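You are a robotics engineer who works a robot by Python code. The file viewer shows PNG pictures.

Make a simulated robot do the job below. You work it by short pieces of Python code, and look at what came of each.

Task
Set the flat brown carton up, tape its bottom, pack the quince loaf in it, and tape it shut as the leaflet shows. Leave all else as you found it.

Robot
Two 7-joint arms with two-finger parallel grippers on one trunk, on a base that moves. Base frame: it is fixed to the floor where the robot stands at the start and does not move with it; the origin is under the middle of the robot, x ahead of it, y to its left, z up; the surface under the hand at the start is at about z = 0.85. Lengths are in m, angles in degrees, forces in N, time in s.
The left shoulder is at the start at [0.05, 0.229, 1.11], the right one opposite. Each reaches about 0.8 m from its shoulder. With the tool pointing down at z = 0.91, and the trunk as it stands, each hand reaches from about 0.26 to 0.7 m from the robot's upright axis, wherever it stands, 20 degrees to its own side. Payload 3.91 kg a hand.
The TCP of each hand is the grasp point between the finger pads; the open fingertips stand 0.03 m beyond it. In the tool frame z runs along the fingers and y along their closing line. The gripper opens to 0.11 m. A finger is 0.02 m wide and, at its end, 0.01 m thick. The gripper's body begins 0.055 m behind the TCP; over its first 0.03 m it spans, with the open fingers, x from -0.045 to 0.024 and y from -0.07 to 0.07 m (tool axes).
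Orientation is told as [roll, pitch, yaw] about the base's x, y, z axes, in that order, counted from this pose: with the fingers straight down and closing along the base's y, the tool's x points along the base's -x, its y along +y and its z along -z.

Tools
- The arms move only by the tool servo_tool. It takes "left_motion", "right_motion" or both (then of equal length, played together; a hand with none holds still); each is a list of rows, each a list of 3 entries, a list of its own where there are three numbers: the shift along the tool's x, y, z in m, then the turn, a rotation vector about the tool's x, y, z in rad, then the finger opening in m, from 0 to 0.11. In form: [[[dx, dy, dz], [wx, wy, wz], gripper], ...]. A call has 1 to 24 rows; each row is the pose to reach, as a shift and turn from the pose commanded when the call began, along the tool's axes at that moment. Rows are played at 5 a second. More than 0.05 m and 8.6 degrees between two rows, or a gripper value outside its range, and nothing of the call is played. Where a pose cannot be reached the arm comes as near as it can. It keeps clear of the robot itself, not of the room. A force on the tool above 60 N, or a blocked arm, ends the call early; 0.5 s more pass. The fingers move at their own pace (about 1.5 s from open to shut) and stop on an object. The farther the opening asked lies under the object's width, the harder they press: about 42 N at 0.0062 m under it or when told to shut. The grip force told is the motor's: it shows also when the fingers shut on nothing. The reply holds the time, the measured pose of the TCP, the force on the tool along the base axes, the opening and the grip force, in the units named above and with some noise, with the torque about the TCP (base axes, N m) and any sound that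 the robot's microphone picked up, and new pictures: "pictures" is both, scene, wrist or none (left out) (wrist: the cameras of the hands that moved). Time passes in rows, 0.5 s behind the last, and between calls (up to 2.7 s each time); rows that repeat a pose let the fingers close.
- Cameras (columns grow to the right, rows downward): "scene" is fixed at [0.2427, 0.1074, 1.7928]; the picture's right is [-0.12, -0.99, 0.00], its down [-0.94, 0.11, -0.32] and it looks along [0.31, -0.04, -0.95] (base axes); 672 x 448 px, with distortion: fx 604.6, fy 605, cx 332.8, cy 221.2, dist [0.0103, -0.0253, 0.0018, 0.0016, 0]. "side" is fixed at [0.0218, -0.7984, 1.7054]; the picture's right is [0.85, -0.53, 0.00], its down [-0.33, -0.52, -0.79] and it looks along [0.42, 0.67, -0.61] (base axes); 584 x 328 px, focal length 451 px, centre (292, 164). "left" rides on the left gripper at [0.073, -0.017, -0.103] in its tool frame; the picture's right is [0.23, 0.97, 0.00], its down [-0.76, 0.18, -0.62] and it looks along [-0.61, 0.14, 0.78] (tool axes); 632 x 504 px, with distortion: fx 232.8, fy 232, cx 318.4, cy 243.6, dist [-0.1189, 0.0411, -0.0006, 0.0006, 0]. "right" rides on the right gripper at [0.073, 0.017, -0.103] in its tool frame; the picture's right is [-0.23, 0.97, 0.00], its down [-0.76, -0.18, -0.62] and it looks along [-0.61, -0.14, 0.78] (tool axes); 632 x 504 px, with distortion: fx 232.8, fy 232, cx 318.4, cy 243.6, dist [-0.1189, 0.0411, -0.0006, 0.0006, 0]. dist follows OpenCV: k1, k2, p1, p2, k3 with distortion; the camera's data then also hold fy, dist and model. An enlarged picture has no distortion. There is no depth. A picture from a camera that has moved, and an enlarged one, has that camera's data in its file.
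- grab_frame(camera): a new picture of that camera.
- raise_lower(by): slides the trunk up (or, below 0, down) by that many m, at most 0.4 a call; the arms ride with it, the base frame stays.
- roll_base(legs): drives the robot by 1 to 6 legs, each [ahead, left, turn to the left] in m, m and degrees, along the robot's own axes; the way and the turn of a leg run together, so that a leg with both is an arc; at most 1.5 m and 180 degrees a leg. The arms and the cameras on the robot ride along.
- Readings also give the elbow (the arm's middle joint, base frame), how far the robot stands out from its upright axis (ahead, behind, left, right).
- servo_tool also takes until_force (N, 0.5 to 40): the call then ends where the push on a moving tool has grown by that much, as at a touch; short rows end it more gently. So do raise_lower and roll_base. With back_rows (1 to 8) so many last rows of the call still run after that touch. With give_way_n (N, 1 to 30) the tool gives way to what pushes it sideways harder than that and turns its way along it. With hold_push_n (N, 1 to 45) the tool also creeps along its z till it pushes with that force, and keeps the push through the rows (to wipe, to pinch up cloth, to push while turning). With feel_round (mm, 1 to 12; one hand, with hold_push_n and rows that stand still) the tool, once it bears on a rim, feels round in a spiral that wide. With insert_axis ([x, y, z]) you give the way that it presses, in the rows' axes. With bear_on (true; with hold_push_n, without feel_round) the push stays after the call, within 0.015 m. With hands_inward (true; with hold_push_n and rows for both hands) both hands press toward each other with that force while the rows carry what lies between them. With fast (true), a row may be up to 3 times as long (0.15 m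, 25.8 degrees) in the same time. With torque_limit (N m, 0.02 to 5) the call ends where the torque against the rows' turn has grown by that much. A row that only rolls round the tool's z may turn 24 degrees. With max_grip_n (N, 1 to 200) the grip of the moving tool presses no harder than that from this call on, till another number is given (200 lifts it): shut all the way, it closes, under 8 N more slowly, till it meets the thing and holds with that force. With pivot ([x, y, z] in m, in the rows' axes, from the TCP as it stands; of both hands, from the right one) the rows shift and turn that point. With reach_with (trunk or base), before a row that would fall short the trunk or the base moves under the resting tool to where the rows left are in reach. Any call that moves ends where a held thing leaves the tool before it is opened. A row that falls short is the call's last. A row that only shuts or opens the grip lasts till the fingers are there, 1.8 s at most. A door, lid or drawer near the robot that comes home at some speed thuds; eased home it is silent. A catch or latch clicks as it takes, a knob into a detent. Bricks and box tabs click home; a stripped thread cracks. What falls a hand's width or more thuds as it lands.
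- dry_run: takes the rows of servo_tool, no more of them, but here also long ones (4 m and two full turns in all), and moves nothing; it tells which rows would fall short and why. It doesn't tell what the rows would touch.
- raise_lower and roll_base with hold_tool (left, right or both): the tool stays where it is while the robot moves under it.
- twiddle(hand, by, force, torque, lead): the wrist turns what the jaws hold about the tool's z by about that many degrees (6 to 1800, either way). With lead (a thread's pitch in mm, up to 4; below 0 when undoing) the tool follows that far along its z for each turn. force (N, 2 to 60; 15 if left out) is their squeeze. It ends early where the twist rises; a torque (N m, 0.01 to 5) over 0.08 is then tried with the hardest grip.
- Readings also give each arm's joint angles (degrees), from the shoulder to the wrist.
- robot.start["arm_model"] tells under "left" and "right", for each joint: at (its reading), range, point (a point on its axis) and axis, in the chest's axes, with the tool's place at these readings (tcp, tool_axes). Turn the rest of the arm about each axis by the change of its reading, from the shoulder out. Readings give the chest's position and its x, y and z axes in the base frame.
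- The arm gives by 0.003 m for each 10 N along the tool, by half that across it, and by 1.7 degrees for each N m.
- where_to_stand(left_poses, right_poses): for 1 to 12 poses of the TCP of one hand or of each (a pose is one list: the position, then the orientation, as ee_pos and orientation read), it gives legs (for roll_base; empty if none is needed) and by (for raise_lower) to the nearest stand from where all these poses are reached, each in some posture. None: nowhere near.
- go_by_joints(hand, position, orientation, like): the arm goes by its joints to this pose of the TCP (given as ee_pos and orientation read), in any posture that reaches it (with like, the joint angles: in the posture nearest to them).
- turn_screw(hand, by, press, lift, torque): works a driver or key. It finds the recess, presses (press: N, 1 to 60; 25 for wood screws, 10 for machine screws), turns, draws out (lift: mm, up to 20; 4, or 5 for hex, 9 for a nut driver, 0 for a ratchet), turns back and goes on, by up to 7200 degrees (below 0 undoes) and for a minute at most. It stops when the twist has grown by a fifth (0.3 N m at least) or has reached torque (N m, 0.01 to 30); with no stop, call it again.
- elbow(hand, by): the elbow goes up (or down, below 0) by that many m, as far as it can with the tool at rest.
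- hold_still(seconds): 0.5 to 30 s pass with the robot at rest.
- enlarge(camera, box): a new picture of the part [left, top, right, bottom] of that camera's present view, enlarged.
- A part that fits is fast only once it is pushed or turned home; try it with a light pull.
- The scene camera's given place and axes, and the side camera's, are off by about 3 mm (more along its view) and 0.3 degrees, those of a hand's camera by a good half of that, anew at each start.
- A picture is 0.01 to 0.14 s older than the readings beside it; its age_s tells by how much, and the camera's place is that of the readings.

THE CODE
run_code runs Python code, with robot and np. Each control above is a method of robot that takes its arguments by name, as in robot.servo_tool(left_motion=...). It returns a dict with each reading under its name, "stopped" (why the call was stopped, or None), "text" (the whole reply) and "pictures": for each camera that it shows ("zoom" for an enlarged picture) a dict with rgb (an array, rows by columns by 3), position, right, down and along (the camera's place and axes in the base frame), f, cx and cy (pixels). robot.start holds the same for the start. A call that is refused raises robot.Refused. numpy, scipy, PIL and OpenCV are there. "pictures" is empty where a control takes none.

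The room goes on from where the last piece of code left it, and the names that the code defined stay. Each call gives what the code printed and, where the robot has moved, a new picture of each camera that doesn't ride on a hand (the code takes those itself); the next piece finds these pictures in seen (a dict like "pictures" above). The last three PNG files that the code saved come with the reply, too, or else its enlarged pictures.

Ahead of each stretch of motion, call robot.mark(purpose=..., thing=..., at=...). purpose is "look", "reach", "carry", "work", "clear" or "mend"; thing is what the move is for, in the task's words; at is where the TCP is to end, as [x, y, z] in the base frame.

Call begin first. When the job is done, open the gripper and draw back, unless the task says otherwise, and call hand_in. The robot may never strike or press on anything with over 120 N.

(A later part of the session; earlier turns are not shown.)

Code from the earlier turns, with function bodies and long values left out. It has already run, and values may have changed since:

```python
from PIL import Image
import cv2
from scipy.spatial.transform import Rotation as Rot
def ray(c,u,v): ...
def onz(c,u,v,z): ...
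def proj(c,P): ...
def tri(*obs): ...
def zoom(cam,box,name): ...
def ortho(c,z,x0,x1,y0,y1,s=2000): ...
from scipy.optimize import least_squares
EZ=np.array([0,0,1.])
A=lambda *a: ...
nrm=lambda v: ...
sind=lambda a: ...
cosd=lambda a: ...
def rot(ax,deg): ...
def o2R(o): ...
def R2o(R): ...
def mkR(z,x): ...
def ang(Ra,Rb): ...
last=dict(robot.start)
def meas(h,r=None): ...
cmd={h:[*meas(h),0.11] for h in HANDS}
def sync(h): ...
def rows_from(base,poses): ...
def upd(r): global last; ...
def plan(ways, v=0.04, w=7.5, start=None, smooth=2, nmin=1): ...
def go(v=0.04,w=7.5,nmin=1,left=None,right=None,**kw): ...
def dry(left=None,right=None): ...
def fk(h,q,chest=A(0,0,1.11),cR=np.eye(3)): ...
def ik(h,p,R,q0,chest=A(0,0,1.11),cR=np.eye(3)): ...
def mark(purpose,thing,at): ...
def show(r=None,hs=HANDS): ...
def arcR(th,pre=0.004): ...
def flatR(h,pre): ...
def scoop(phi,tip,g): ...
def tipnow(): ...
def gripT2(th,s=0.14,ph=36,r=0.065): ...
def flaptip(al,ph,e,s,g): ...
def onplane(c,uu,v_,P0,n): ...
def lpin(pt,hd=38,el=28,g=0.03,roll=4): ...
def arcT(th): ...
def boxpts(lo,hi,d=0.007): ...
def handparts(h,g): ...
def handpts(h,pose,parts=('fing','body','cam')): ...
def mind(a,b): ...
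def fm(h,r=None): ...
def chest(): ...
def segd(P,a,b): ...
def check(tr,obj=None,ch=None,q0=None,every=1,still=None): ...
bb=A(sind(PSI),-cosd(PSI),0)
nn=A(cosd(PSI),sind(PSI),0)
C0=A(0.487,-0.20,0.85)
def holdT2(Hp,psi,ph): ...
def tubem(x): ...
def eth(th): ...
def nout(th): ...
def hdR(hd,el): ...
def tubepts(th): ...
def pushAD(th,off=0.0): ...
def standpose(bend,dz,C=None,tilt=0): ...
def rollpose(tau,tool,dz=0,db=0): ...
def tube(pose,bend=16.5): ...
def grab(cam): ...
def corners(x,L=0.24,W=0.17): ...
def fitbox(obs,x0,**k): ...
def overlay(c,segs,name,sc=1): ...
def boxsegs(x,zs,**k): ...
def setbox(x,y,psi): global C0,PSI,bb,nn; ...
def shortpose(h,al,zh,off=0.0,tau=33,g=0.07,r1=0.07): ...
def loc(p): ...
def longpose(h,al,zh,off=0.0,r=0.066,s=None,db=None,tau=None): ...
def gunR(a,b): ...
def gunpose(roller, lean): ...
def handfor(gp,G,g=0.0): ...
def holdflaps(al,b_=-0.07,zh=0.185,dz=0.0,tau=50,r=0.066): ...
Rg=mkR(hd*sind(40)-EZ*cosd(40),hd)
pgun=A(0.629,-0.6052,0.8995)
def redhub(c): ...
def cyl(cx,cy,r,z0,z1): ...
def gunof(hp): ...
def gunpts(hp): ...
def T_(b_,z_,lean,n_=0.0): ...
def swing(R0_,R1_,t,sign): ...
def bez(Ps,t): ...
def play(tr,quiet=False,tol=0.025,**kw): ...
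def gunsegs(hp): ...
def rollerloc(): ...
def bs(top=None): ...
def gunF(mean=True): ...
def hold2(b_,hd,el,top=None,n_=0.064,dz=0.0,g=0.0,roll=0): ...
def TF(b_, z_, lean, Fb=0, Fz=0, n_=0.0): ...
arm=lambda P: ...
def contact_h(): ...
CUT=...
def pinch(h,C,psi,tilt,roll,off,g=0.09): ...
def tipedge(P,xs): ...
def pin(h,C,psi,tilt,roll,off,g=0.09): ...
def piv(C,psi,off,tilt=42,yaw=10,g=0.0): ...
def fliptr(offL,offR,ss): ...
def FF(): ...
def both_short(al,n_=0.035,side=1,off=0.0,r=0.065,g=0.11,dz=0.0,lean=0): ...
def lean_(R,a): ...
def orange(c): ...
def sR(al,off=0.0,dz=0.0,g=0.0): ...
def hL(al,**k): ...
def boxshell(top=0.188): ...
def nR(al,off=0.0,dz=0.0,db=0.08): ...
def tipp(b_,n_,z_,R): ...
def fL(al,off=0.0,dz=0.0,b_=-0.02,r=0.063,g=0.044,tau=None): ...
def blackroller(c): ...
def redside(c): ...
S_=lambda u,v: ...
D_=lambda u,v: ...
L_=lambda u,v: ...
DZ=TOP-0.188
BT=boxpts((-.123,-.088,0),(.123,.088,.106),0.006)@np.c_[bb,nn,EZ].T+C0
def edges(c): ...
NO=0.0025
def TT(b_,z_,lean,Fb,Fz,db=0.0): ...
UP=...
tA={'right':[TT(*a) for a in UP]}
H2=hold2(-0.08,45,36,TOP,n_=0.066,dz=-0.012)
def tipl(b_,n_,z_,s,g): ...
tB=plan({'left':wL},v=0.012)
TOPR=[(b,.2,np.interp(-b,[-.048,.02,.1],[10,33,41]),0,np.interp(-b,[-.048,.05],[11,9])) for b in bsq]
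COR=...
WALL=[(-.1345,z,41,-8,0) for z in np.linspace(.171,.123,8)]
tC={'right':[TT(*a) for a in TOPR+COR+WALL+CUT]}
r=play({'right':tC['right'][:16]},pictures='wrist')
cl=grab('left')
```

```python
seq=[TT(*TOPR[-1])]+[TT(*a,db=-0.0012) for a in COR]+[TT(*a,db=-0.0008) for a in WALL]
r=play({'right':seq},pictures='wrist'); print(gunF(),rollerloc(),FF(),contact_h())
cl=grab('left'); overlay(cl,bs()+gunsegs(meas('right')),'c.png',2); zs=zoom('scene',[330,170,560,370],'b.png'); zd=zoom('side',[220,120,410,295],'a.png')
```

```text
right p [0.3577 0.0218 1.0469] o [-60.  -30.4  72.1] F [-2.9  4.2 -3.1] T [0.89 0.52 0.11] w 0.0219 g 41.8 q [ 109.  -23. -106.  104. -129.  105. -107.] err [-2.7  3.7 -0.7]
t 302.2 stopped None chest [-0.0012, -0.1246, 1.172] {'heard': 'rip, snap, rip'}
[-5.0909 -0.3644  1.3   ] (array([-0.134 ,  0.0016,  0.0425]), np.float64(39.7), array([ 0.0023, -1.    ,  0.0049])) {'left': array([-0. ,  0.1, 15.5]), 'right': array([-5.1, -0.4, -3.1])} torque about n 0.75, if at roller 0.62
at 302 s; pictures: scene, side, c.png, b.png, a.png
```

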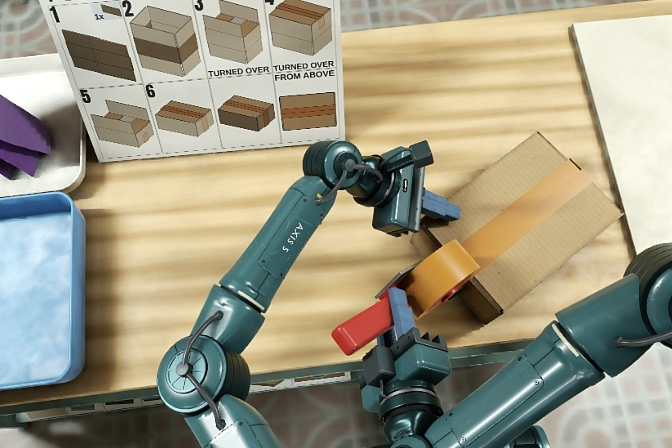

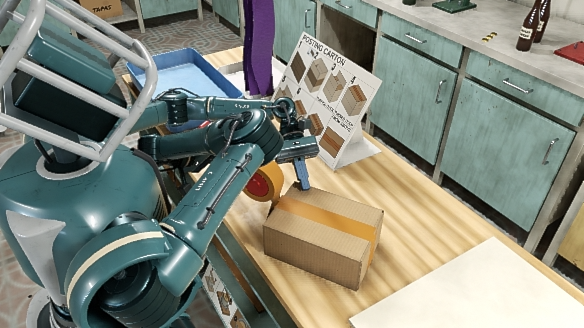

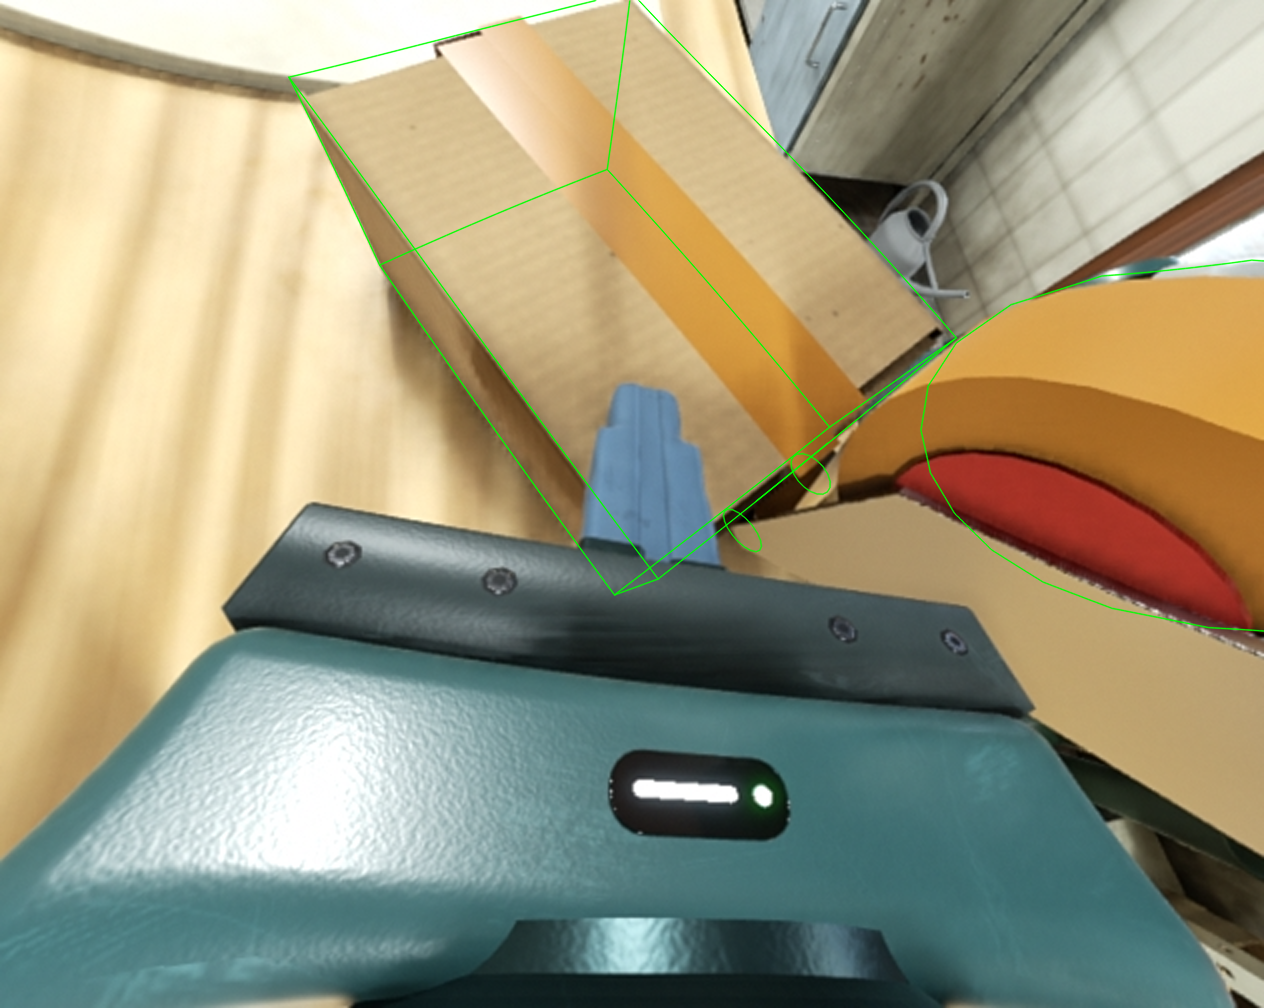

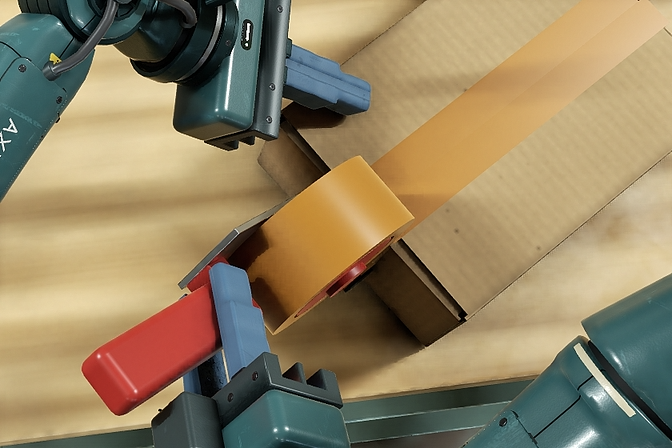

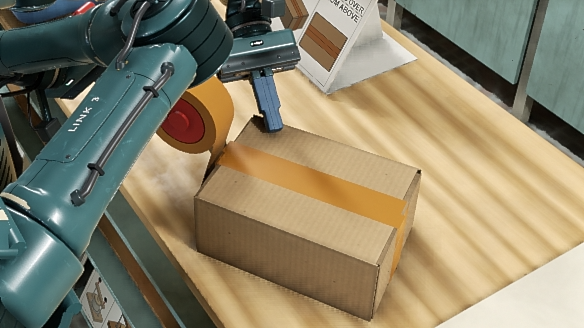

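```python
print(r['text'])
zl=zoom('left',[345,185,455,280],'c.png')
im=zl['rgb'].astype(float); Image.fromarray((255*(im/255)**0.55).astype(np.uint8)).save('c.png')
zr=zoom('right',[280,0,440,120],'b.png')
zs=zoom('scene',[410,220,500,320],'a.png')
```

```text
time: 302.2
left_ee_pos: [0.5137, -0.0778, 0.979]
left_orientation: [-0.6, 54.9, 74.8]
left_ft_force: [0.1, 0.1, 15.5]
left_ft_torque: [-0.31, 0.06, -0.02]
left_width: 0.0001
left_grip_force: 32.5
left_joint angles: [69.9, 31.5, -71.9, 74.1, -56.7, 70.9, -73.6]
left_elbow: [0.3089, 0.2489, 1.0834]
right_ee_pos: [0.3577, 0.0218, 1.0469]
right_orientation: [-60.0, -30.4, 72.1]
right_ft_force: [-2.9, 4.2, -3.1]
right_ft_torque: [0.89, 0.52, 0.11]
right_width: 0.0219
right_grip_force: 41.8
right_joint angles: [108.8, -23.2, -105.7, 104.0, -128.6, 104.8, -106.9]
right_elbow: [0.3108, -0.2147, 1.2574]
right joints allow a turn about the tool's z of: [290.0, -60.0]
trunk travel left (down, up): [-0.391, 0.112]
robot x, y, heading: [-0.0013, -0.1285, -0.1]
stands out: [0.603, 0.295, 0.446, 0.295]
chest position: [-0.0012, -0.1246, 1.172]
chest axes: [[1.0, 0.0, 0.0014], [0.0, 1.0, -0.0004], [-0.0014, 0.0004, 1.0]]
heard: rip, snap, rip
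at 302 s; pictures: c.png, b.png, a.png
```

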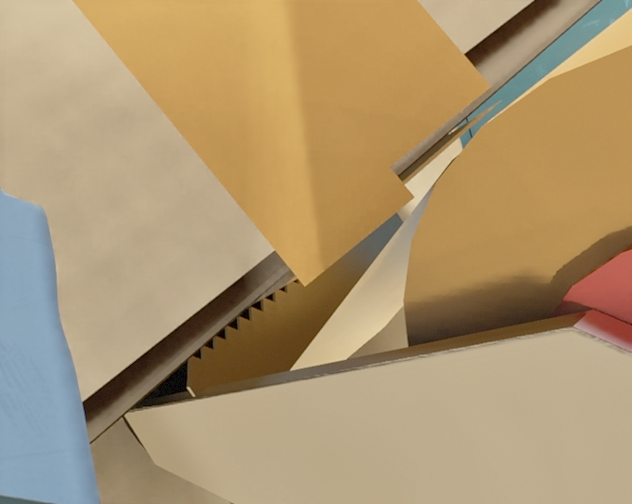

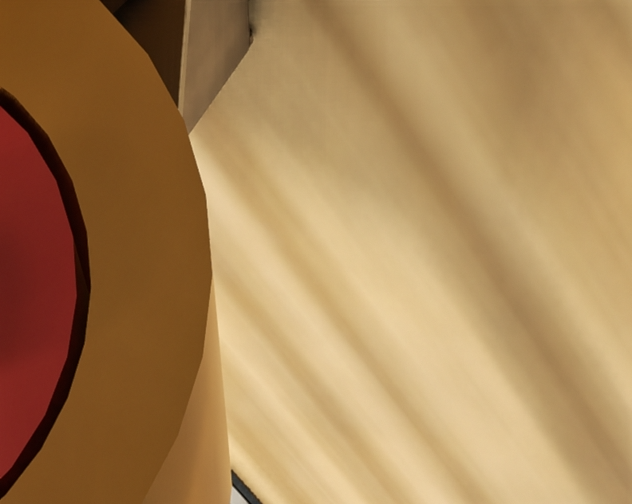

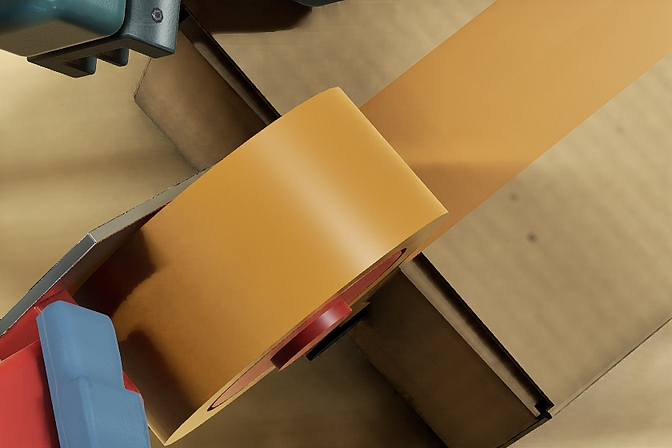

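```python
db=-0.003
seq=[TT(*a,db=db) for a in CUT]
r=play({'right':seq},pictures='wrist'); print(gunF(),rollerloc(),FF(),contact_h())
if 'snap' in r.get('heard',''):
    mark('clear','tape on the carton top',TT(-.16,.205,20,0,0)[0])
    r=go(right=[T_(b+db,z+DZ,l,NO) for b,z,l in [(-.146,.131,25),(-.156,.134,25),(-.163,.155,22),(-.16,.205,20),(-.13,.235,20),(-.06,.245,18)]],v=0.016,pictures='wrist')
zl=zoom('left',[345,185,455,280],'c.png')
zs=zoom('scene',[410,220,500,320],'a.png')
Image.fromarray(grab('right')['rgb']).save('b.png')
```

```text
right p [ 0.3769 -0.0136  1.0785] o [-45.1 -39.9  64. ] F [-4.2  7.  -2.5] T [0.83 0.51 0.21] w 0.0219 g 42.4 q [ 109.   -8.  -99.  114. -129.   98. -103.] err [-4.3  3.5 -0.5]
t 303.7 stopped None chest [-0.0014, -0.1244, 1.1719] {'heard': 'snap'}
[-8.1631 -0.0617  1.9   ] (array([-0.1393,  0.0013,  0.0467]), np.float64(24.3), array([ 0.0127, -0.9999,  0.0018])) {'left': array([-0.2,  0.2, 15.5]), 'right': array([-8.2, -0.1, -2.5])} torque about n 0.75, if at roller 1.33
right p [ 0.4273 -0.0961  1.1996] o [-37.9 -43.   58.2] F [ 0.2 -0.2 -4. ] T [0.14 0.14 0.01] w 0.0219 g 42.6 q [ 114.   15.  -84.  117. -118.   94. -121.] err [-0.3 -0.3 -1.7]
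t 307.2 stopped None chest [-0.0009, -0.125, 1.1716] {}
at 307 s; pictures: scene, side, c.png, a.png, b.png
```

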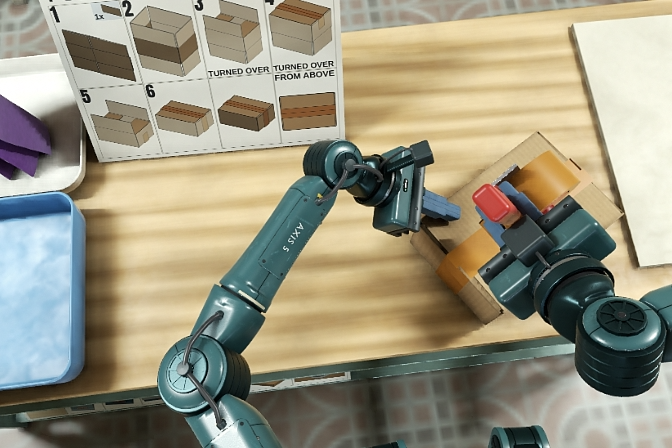

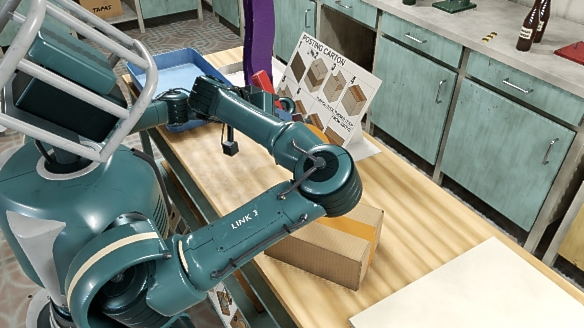

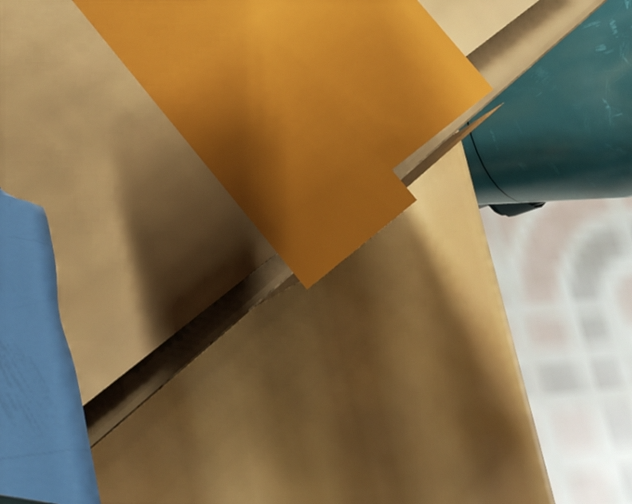

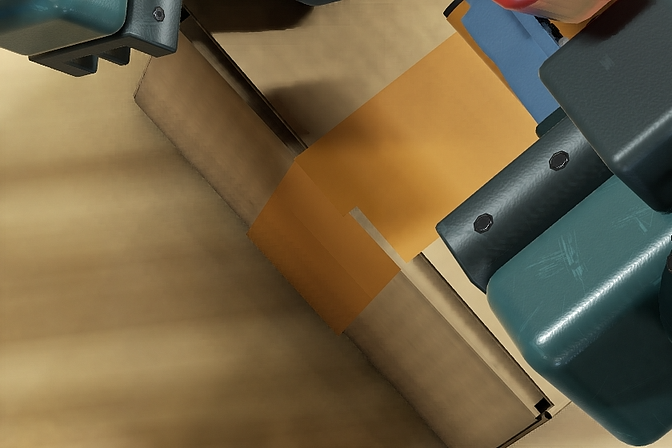

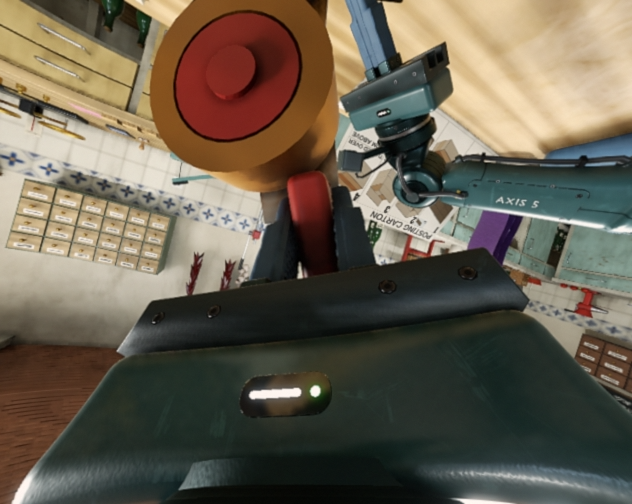

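```python
ims=[robot.enlarge(camera='scene',box=[432,244,476,302])['pictures']['zoom'] for _ in range(8)]
c=dict(ims[0]); avg=np.mean([i['rgb'].astype(float) for i in ims],0)
Image.fromarray(np.clip((avg-40)*1.6,0,255).astype(np.uint8)).resize((1344,896),Image.BICUBIC).save('a.png')
ns=np.linspace(.045,-.045,900); zz=np.linspace(.115,-.005,1000); NN,ZZ=np.meshgrid(ns,zz)
Pw=C0+(-0.1225-NN[...,None]*0.033)*bb+NN[...,None]*nn+ZZ[...,None]*EZ
uv=proj(c,Pw.reshape(-1,3)); w=cv2.remap(avg.astype(np.float32),uv[0].reshape(NN.shape).astype(np.float32),uv[1].reshape(NN.shape).astype(np.float32),cv2.INTER_CUBIC)
m=w[300:800,300:600].mean((0,1)); Image.fromarray(np.clip((w-m)*4+128,0,255).astype(np.uint8)).save('b.png')
```

```text
at 307 s; pictures: a.png, b.png
```

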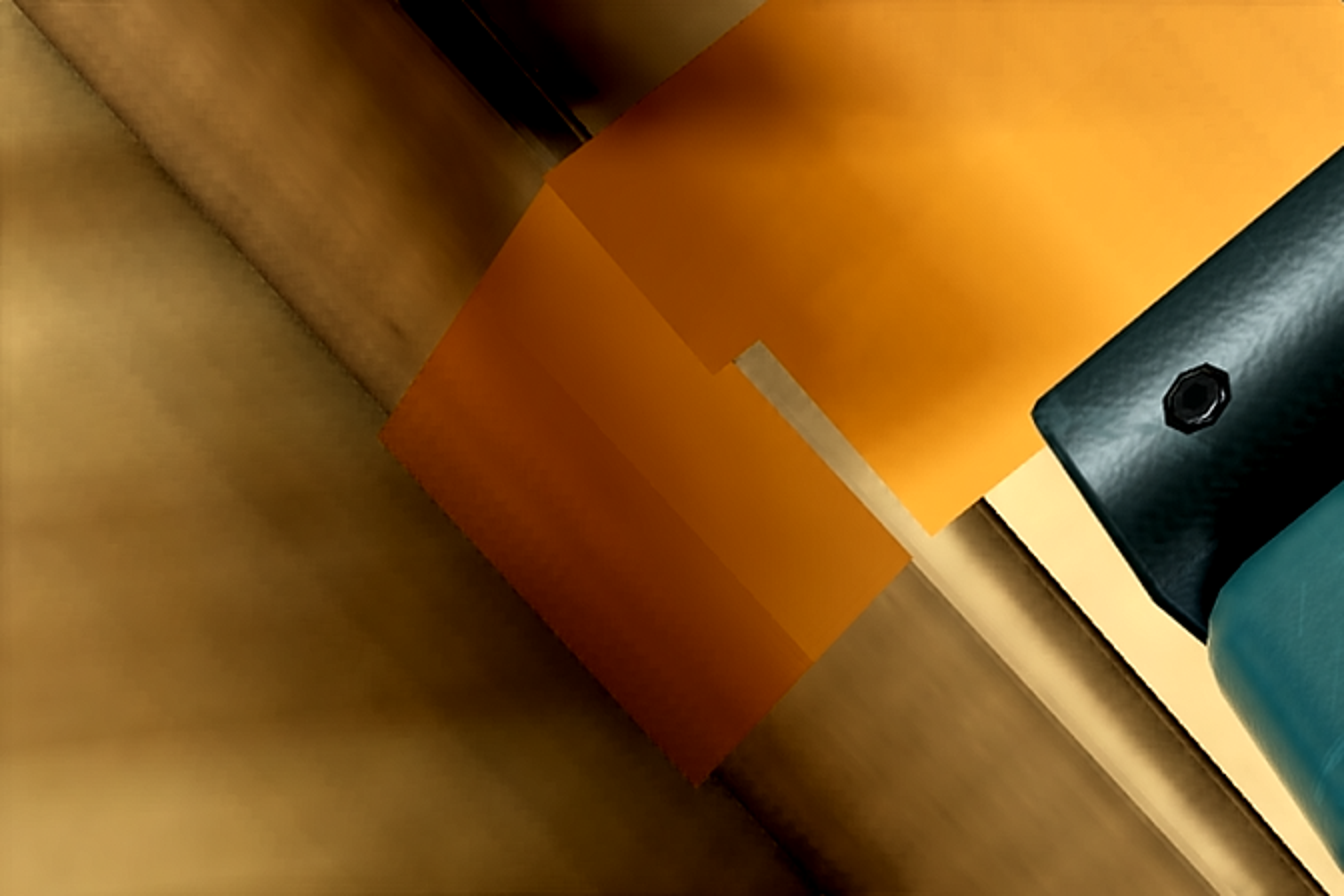

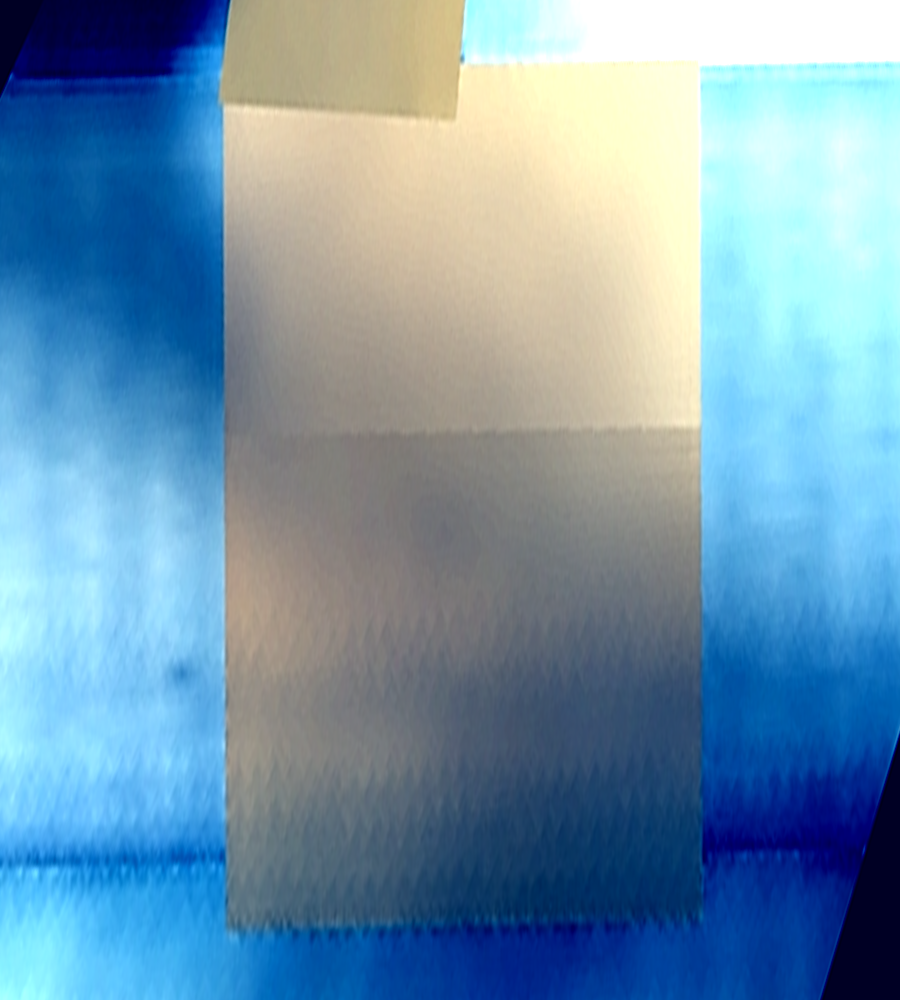

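```python
c,cR=chest(); qn=np.array(last['right_joint angles'])
qs=np.array([83,58,-69,105,-106,59,-163.]); qe=np.array([109,-23,-106,104,-129,105,-107.])
def ikfix(h,p,R,q0,c,j,val):
    def f(q):
        a,b,_=fk(h,q,c,cR); return np.r_[(a-p)*1000,Rot.from_matrix(b@R.T).as_rotvec()*200,(q[j]-val)]
    return least_squares(f,q0).x
for d in [(0,0,0),(-.04,0,0),(-.07,0,0),(0,.03,0),(-.04,.02,0),(-.05,.03,0),(0,0,.04),(0,0,-.04),(-.05,.01,.03),(-.07,.01,.03)]:
    c2=c+A(*d); P1=T_(0.148,0.069,-3,NO); P2=TT(-.1345,.123,45,-8,0)
    print(d,ikfix('right',P1[0],P1[1],qs,c2,2,-69).round(0),ikfix('right',P2[0],P2[1],qe,c2,2,-106).round(0),ikfix('right',P2[0],P2[1],qe,c2,5,104).round(0))
```

```text
(0, 0, 0) [  83.   57.  -69.  106. -109.   59. -162.] [ 102.  -25. -106.  101. -135.  111. -113.] [ 112.  -28. -110.  101. -125.  104. -106.]
(-0.04, 0, 0) [  83.   52.  -69.   96. -108.   58. -168.] [  99.  -21. -106.   98. -140.  108. -119.] [ 105.  -23. -109.   98. -135.  104. -115.]
(-0.07, 0, 0) [  84.   47.  -69.   88. -107.   58. -172.] [  98.  -19. -106.   94. -143.  104. -123.] [  98.  -19. -106.   94. -143.  104. -123.]
(0, 0.03, 0) [  83.   61.  -69.  105. -105.   58. -167.] [ 101.  -20. -106.  108. -136.  114. -112.] [ 114.  -24. -111.  108. -124.  104. -103.]
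(-0.04, 0.02, 0) [  83.   54.  -69.   95. -106.   57. -171.] [  99.  -18. -106.  102. -141.  109. -118.] [ 106.  -20. -110.  102. -134.  104. -112.]
(-0.05, 0.03, 0) [  84.   53.  -69.   92. -104.   57. -174.] [  99.  -15. -106.  103. -143.  108. -119.] [ 105.  -17. -110.  103. -136.  104. -114.]
(0, 0, 0.04) [  77.   58.  -69.  107. -114.   55. -161.] [  84.  -23. -106.   99. -153.  118. -122.] [ 106.  -30. -115.   99. -129.  104. -104.]
(0, 0, -0.04) [  89.   56.  -69.  104. -105.   63. -163.] [ 122.  -27. -106.  102. -118.  100. -107.] [ 118.  -26. -105.  102. -122.  104. -110.]
(-0.05, 0.01, 0.03) [  80.   52.  -69.   94. -109.   55. -170.] [  89.  -18. -106.   98. -152.  110. -124.] [  99.  -21. -112.   98. -140.  104. -115.]
(-0.07, 0.01, 0.03) [  80.   49.  -69.   88. -108.   54. -173.] [  89.  -17. -106.   95. -152.  107. -125.] [  94.  -18. -109.   95. -147.  104. -121.]
at 307 s; pictures: none, as the robot has not moved
```

```python
def ikfix(h,p,R,q0,c,cR_,j,val):
    def f(q):
        a,b,_=fk(h,q,c,cR_); return np.r_[(a-p)*1000,Rot.from_matrix(b@R.T).as_rotvec()*200,(q[j]-val)]
    s=least_squares(f,q0); return s.x
P1=T_(0.148,0.069,-4,NO); P2=TT(-.1345,.123,46,-9,0); P3=TT(-.136,.19,46,-6,2)
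res=[]
for th in (-20,-12,-6,0,6,12):
    for dx in (0,-.04,-.08):
        for dy in np.arange(-.04,.061,.02):
            Rz=rot(EZ,th); c2=C0+Rz@(c+A(dx,dy,0)-C0); cR2=Rz@cR
            a=ikfix('right',P1[0],P1[1],qs,c2,cR2,2,-69); b=ikfix('right',P2[0],P2[1],qe,c2,cR2,5,105)
            res.append((min(a[6]+172,(b[1]+23)*1.3),th,dx,round(dy,2),(c2-c)[:2].round(3),a.round(0),b.round(0)))
for th in (-20,-12,-6,0,6,12): print(*max([x for x in res if x[1]==th],key=lambda x:x[0]))
```

```text
-19.26211389096042 -20 0 -0.04 [0.041 0.127] [  84.   43.  -69.   86.  -92.   57. -191.] [ 113.  -25. -108.  123. -136.  105. -105.]
-6.7917758754182795 -12 0 -0.04 [0.018 0.062] [  84.   47.  -69.   95. -100.   57. -177.] [ 111.  -28. -107.  111. -132.  105. -107.]
-2.9304185800809015 -6 -0.04 -0.04 [-0.034  0.016] [  84.   44.  -69.   90. -105.   58. -173.] [ 101.  -25. -107.   98. -140.  105. -119.]
0.3228732979020492 0 -0.04 0.02 [-0.04  0.02] [  84.   54.  -69.   94. -104.   57. -172.] [ 105.  -21. -110.  102. -135.  105. -113.]
4.883457881775586 6 -0.08 0.02 [-0.087 -0.04 ] [  84.   50.  -69.   89. -110.   58. -167.] [  94.  -19. -105.   86. -146.  105. -127.]
8.05978891304125 12 -0.08 0.06 [-0.095 -0.062] [  83.   57.  -69.   93. -111.   59. -162.] [  96.  -17. -107.   84. -143.  105. -125.]
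at 307 s; pictures: none, as the robot has not moved
```

```python
ways=[T_(b,z,l,NO) for b,z,l in [(.04,.165,10),(.12,.158,2),(.15,.135,-2),(.156,.10,-4),(.15,.072,-5)]]
t1=plan({'right':ways},v=0.028); print(min(float(mind(BT,gunpts(p))) for p in t1['right'])); check(t1,obj=lambda i:gunpts(t1['right'][i]),every=4)
P0_=TT(.1345,.152,-5,6,0)
t1['right']+=plan({'right':[P0_]},start={'right':ways[-1]},v=0.007)['right']
mark('mend','tape on the carton top',P0_[0])
r=play(t1); print(gunF(),rollerloc(),FF(),contact_h())
if not r['stopped'] and r.get('heard')=='rip' and gunF()[0]>5.7:
    UP2=UP+[(b,.2,l,0,9.5) for b,l in zip(np.linspace(.051,.015,5),np.linspace(12,22,5))]
    mark('mend','tape on the carton top',TT(*UP2[-1])[0])
    r=play({'right':[TT(*a) for a in UP2]}); print(gunF(),rollerloc(),FF(),contact_h())
overlay(grab('left'),bs()+gunsegs(meas('right')),'c.png',2)
```

```text
0.01465794778790294
 0 hh 0.104 Lh-Rarm 0.272 Rh-Larm 0.172 aa 0.266 | obj-Lh 0.063 -Larm 0.151 -Rarm 0.090 r [114, 21, -84, 118, -117, 90, -124] e0
 4 hh 0.154 Lh-Rarm 0.287 Rh-Larm 0.241 aa 0.357 | obj-Lh 0.126 -Larm 0.222 -Rarm 0.090 r [112, 40, -84, 117, -113, 76, -138] e0
 8 hh 0.228 Lh-Rarm 0.334 Rh-Larm 0.316 aa 0.417 | obj-Lh 0.205 -Larm 0.301 -Rarm 0.090 r [108, 53, -84, 107, -103, 64, -156] e0
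12 hh 0.232 Lh-Rarm 0.334 Rh-Larm 0.328 aa 0.425 | obj-Lh 0.242 -Larm 0.337 -Rarm 0.090 r [100, 59, -90, 104, -101, 50, -162] e0
right p [ 0.5641 -0.3279  1.1175] o [ -9.7 -49.7  37.6] F [ 3.4 -4.6 -4. ] T [-0.96 -0.66  0.07] w 0.0219 g 42.4 q [  90.   58.  -78.  108. -110.   57. -157.] err [ 1.3 -2.8 -1.1]
t 310.9 stopped None chest [-0.0, -0.1259, 1.1708] {'heard': 'rip'}
[5.6894 0.5918 0.4   ] (array([0.1366, 0.0029, 0.0697]), np.float64(-2.4), array([-0.0045, -1.    , -0.0034])) {'left': array([ 0.5, -0.3, 17.1]), 'right': array([ 5.7,  0.6, -4. ])} torque about n -1.27, if at roller -1.12
at 311 s; pictures: scene, side, c.png
```

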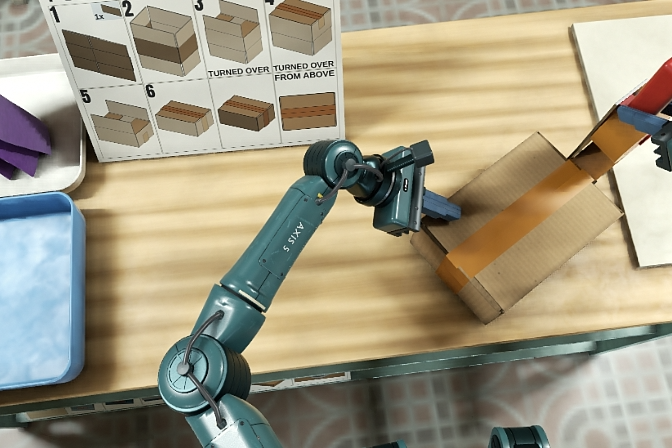

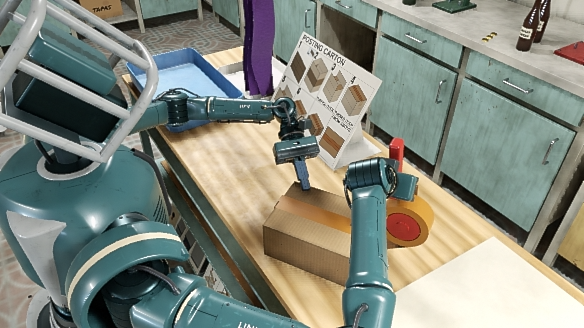

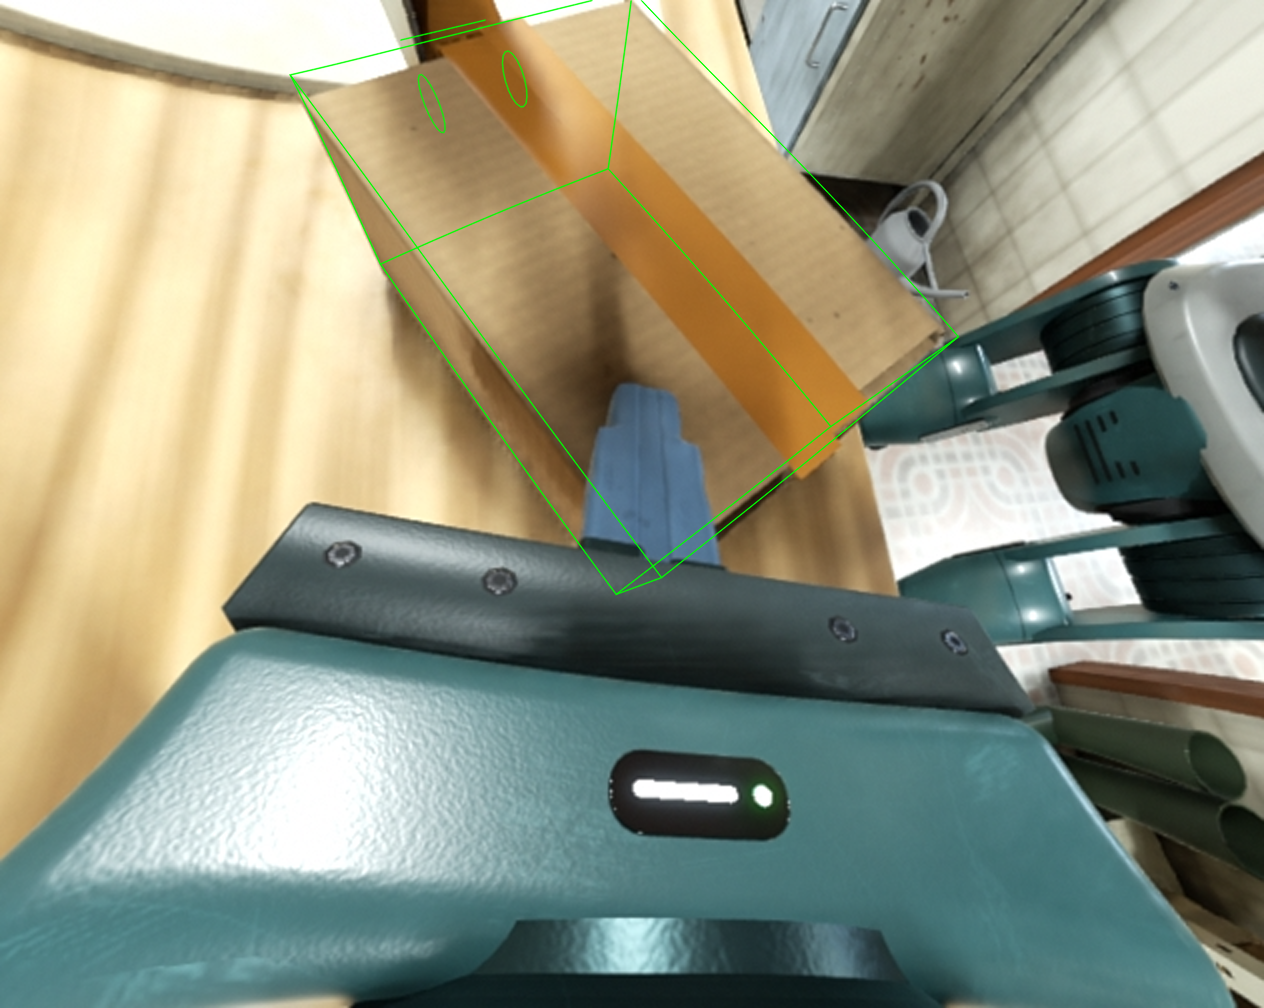

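```python
UP2=UP+[(b,.2,l,0,9.5) for b,l in zip(np.linspace(.051,.015,5),np.linspace(12,22,5))]
mark('mend','tape on the carton top',TT(*UP2[-1])[0])
r=play({'right':[TT(*a) for a in UP2]}); print(gunF(),rollerloc(),FF(),contact_h())
LN=45
TOP2=[(b,.2,np.interp(-b,[-.015,.05,.1],[22,39,LN]),0,9) for b in np.linspace(.005,-.116,13)]
COR2=[(b,z,LN,fb,fz) for b,z,_,fb,fz in COR]; WALL2=[(b,z,LN,fb,fz) for b,z,_,fb,fz in WALL]
tC={'right':[TT(*a) for a in TOP2+COR2+WALL2+CUT]}
c,cR=chest()
q=check(tC,obj=lambda i:gunpts(tC['right'][i]),ch=(c+A(-.01,.08,0),cR),every=3)
print(ik('right',pgun,Rg,np.array([64,59,-72,61,-92,41,-12.]),c+A(-.01,.08,0),cR))
```

```text
right p [ 0.4565 -0.1473  1.1494] o [-44.2 -40.8  62.3] F [0.4 0.6 4.1] T [-0.32 -0.21  0.  ] w 0.0219 g 42.4 q [ 105.   24.  -87.  124. -130.   93. -127.] err [-2.2  1.3  2.5]
t 315.9 stopped None chest [-0.0009, -0.1252, 1.1701] {'heard': 'rip, rip, rip'}
[-0.3136  0.6493  8.5   ] (array([0.013 , 0.0017, 0.1162]), np.float64(23.2), array([-0.0069, -1.    , -0.0051])) {'left': array([-0.2, -1. , 15.7]), 'right': array([-0.3,  0.6,  4.1])} torque about n -0.61, if at roller -0.58
 0 hh 0.072 Lh-Rarm 0.233 Rh-Larm 0.160 aa 0.279 | obj-Lh 0.063 -Larm 0.151 -Rarm 0.090 r [106, 38, -89, 131, -131, 88, -132] e0
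 3 hh 0.070 Lh-Rarm 0.238 Rh-Larm 0.131 aa 0.227 | obj-Lh 0.059 -Larm 0.123 -Rarm 0.090 r [112, 24, -97, 131, -133, 96, -122] e0
 6 hh 0.073 Lh-Rarm 0.236 Rh-Larm 0.113 aa 0.162 | obj-Lh 0.035 -Larm 0.104 -Rarm 0.090 r [119, 8, -105, 128, -128, 99, -112] e0
 9 hh 0.073 Lh-Rarm 0.245 Rh-Larm 0.100 aa 0.116 | obj-Lh 0.020 -Larm 0.091 -Rarm 0.090 r [126, -4, -108, 124, -122, 98, -106] e0
12 hh 0.087 Lh-Rarm 0.258 Rh-Larm 0.075 aa 0.079 | obj-Lh 0.020 -Larm 0.080 -Rarm 0.090 r [129, -12, -108, 120, -117, 98, -103] e0
15 hh 0.093 Lh-Rarm 0.264 Rh-Larm 0.066 aa 0.070 | obj-Lh 0.020 -Larm 0.077 -Rarm 0.090 r [130, -14, -107, 119, -115, 97, -103] e0
18 hh 0.091 Lh-Rarm 0.261 Rh-Larm 0.065 aa 0.069 | obj-Lh 0.020 -Larm 0.076 -Rarm 0.090 r [130, -15, -108, 119, -116, 97, -102] e0
21 hh 0.082 Lh-Rarm 0.250 Rh-Larm 0.068 aa 0.072 | obj-Lh 0.020 -Larm 0.076 -Rarm 0.090 r [127, -16, -110, 119, -118, 97, -100] e0
24 hh 0.078 Lh-Rarm 0.240 Rh-Larm 0.068 aa 0.072 | obj-Lh 0.025 -Larm 0.069 -Rarm 0.090 r [123, -17, -112, 119, -121, 99, -99] e0
27 hh 0.078 Lh-Rarm 0.228 Rh-Larm 0.069 aa 0.074 | obj-Lh 0.031 -Larm 0.066 -Rarm 0.090 r [118, -18, -114, 118, -124, 101, -98] e0
30 hh 0.057 Lh-Rarm 0.229 Rh-Larm 0.101 aa 0.136 | obj-Lh 0.020 -Larm 0.092 -Rarm 0.090 r [122, -1, -111, 127, -125, 90, -96] e0
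33 hh 0.057 Lh-Rarm 0.229 Rh-Larm 0.103 aa 0.156 | obj-Lh 0.020 -Larm 0.094 -Rarm 0.090 r [123, 4, -110, 128, -125, 86, -96] e0
(array([ 66.3898,  49.7223, -62.7081,  31.112 , -80.0295,  48.6102,
       -41.1229]), np.float64(0.007301082752648384))
at 316 s; pictures: scene, side
```

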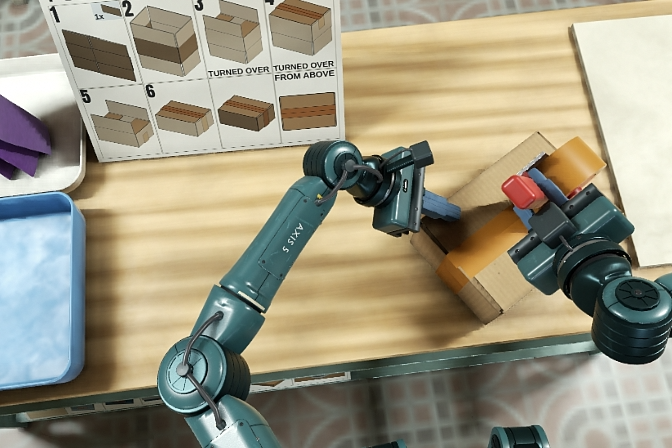

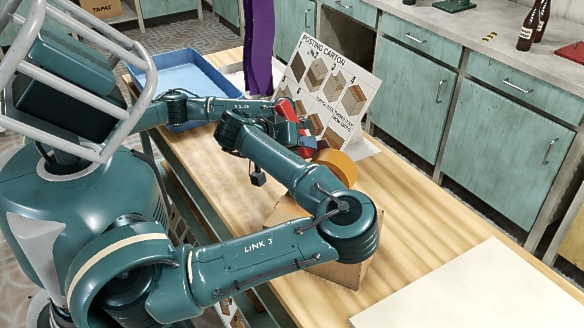

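```python
mark('mend','tape on the carton top',cmd['right'][0])
r=upd(robot.roll_base(legs=[[-0.018,0.08,0]],hold_tool='both')); show(); print(gunF(),rollerloc(),FF(),contact_h()); print(r['text'][-500:])
overlay(grab('left'),bs()+gunsegs(meas('right')),'c.png',2); zs=zoom('scene',[400,110,672,330],'b.png'); overlay(zs,bs(),'b.png')
```

```text
left p [ 0.5132 -0.0788  0.9789] o [-0.6 55.  74.9] F [-0.4  0.1 15.1] T [-0.24  0.09  0.  ] w 0.0001 g 32.8 q [ 73.  18. -74.  64. -58.  68. -72.] err [ 0.  -0.5 10.2]
right p [ 0.4568 -0.1478  1.1497] o [-44.  -40.9  62.3] F [ 0.1 -0.1  3. ] T [-0.27 -0.21  0.  ] w 0.0219 g 41.9 q [ 104.   41.  -87.  129. -130.   85. -136.] err [-1.9  0.8  2.8]
t 318.3 stopped None chest [-0.0191, -0.0468, 1.17] {}
[0.1369 0.0353 7.4   ] (array([0.013 , 0.0019, 0.1163]), np.float64(23.0), array([-0.0046, -1.    , -0.0051])) {'left': array([-0.3, -0.3, 15.1]), 'right': array([0.1, 0. , 3. ])} torque about n -0.56, if at roller -0.58
ntation: [-44.0, -40.9, 62.3]
right_ft_force: [0.1, -0.1, 3.0]
right_ft_torque: [-0.27, -0.21, 0.0]
right_width: 0.0219
right_grip_force: 41.9
right_joint angles: [103.9, 41.3, -86.8, 128.6, -130.5, 84.6, -135.9]
right_elbow: [0.275, -0.4671, 1.2279]
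trunk travel left (down, up): [-0.391, 0.112]
robot x, y, heading: [-0.0168, -0.0485, 0.1]
stands out: [0.621, 0.295, 0.38, 0.478]
chest position: [-0.0191, -0.0468, 1.17]
chest axes: [[1.0, 0.0, 0.0016], [0.0, 1.0, -0.0003], [-0.0016, 0.0003, 1.0]]
at 318 s; pictures: scene, side, c.png, b.png
```

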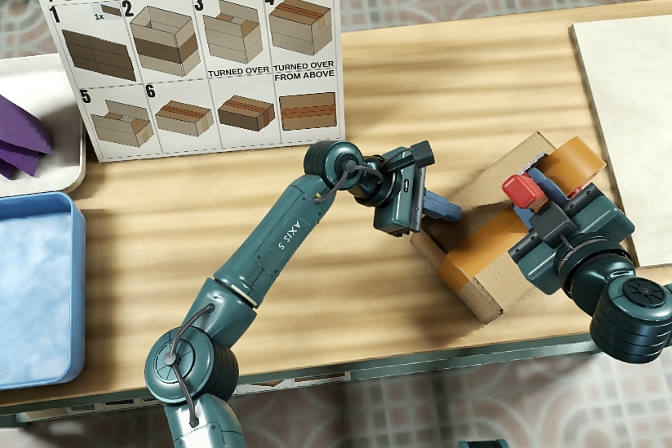

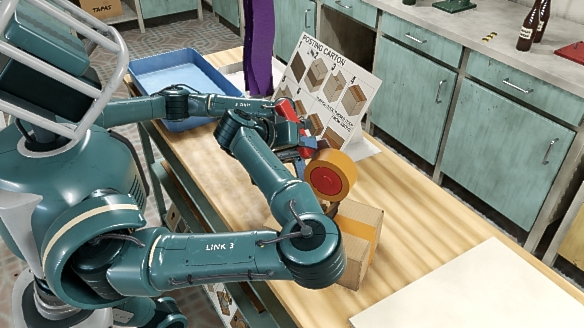

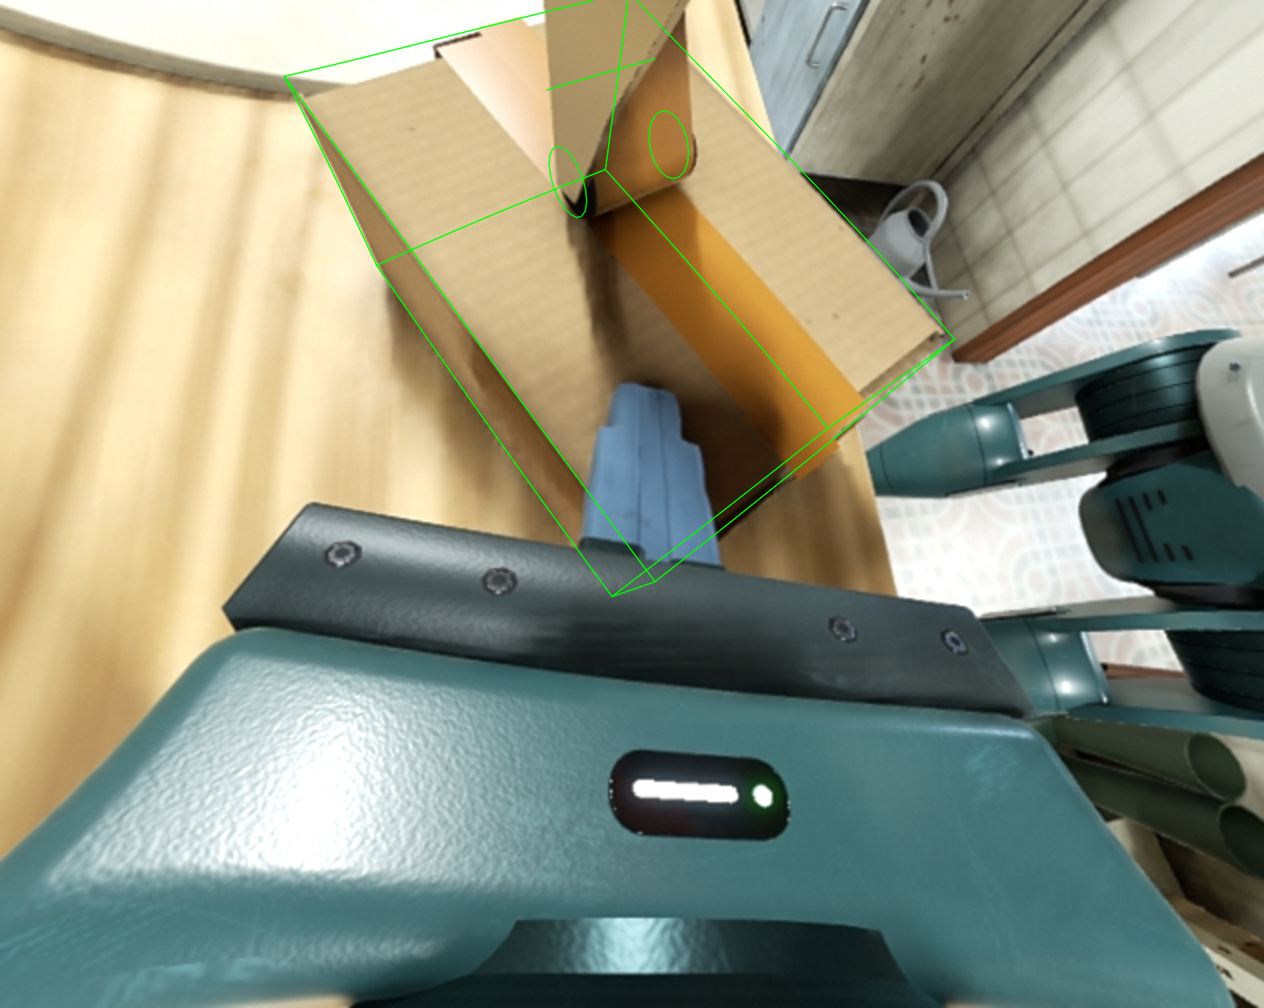

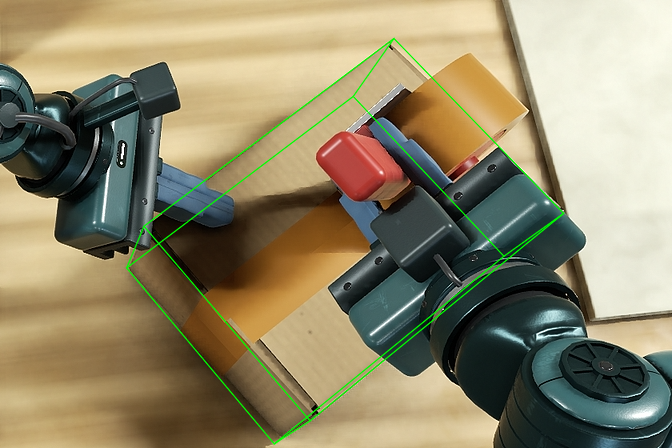

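```python
COR3=[(-.1235,.199,LN,0,8.5),(-.1275,.1995,LN,-1,7.5),(-.132,.198,LN,-3,6.5),(-.1355,.1945,LN,-4.5,5),(-.137,.190,LN,-5.8,2.5),(-.1365,.184,LN,-6.8,.5),(-.135,.178,LN,-7.5,0),(-.134,.172,LN,-8,0)]
seq=[TT(*a) for a in TOP2+COR3]
dry(right=seq+[TT(-.134,.123,LN,-8,0)])
mark('mend','tape on the carton top',TT(-.134,.123,LN,-8,0)[0])
r=play({'right':seq}); print(gunF(),rollerloc(),FF(),contact_h())
zl=zoom('left',[335,165,475,280],'c.png'); zd=zoom('side',[240,160,330,240],'a.png')
```

```text
every row is in reach
right p [0.3554 0.0273 1.0862] o [-64.2 -27.7  74.3] F [-1.7  2.6 -4.6] T [0.67 0.4  0.09] w 0.0219 g 42.0 q [ 122.  -12. -108.  119. -122.  101. -104.] err [-0.2  1.  -1.2]
t 323.0 stopped None chest [-0.0186, -0.0464, 1.1715] {'heard': 'rip, rip, rip'}
[-3.1031 -0.1435 -0.2   ] (array([-0.1282,  0.0041,  0.0922]), np.float64(44.2), array([ 0.0051, -1.    , -0.0036])) {'left': array([-0.5, -0.1,  2.8]), 'right': array([-3.1, -0.1, -4.6])} torque about n 0.49, if at roller 0.47
at 323 s; pictures: scene, side, c.png, a.png
```

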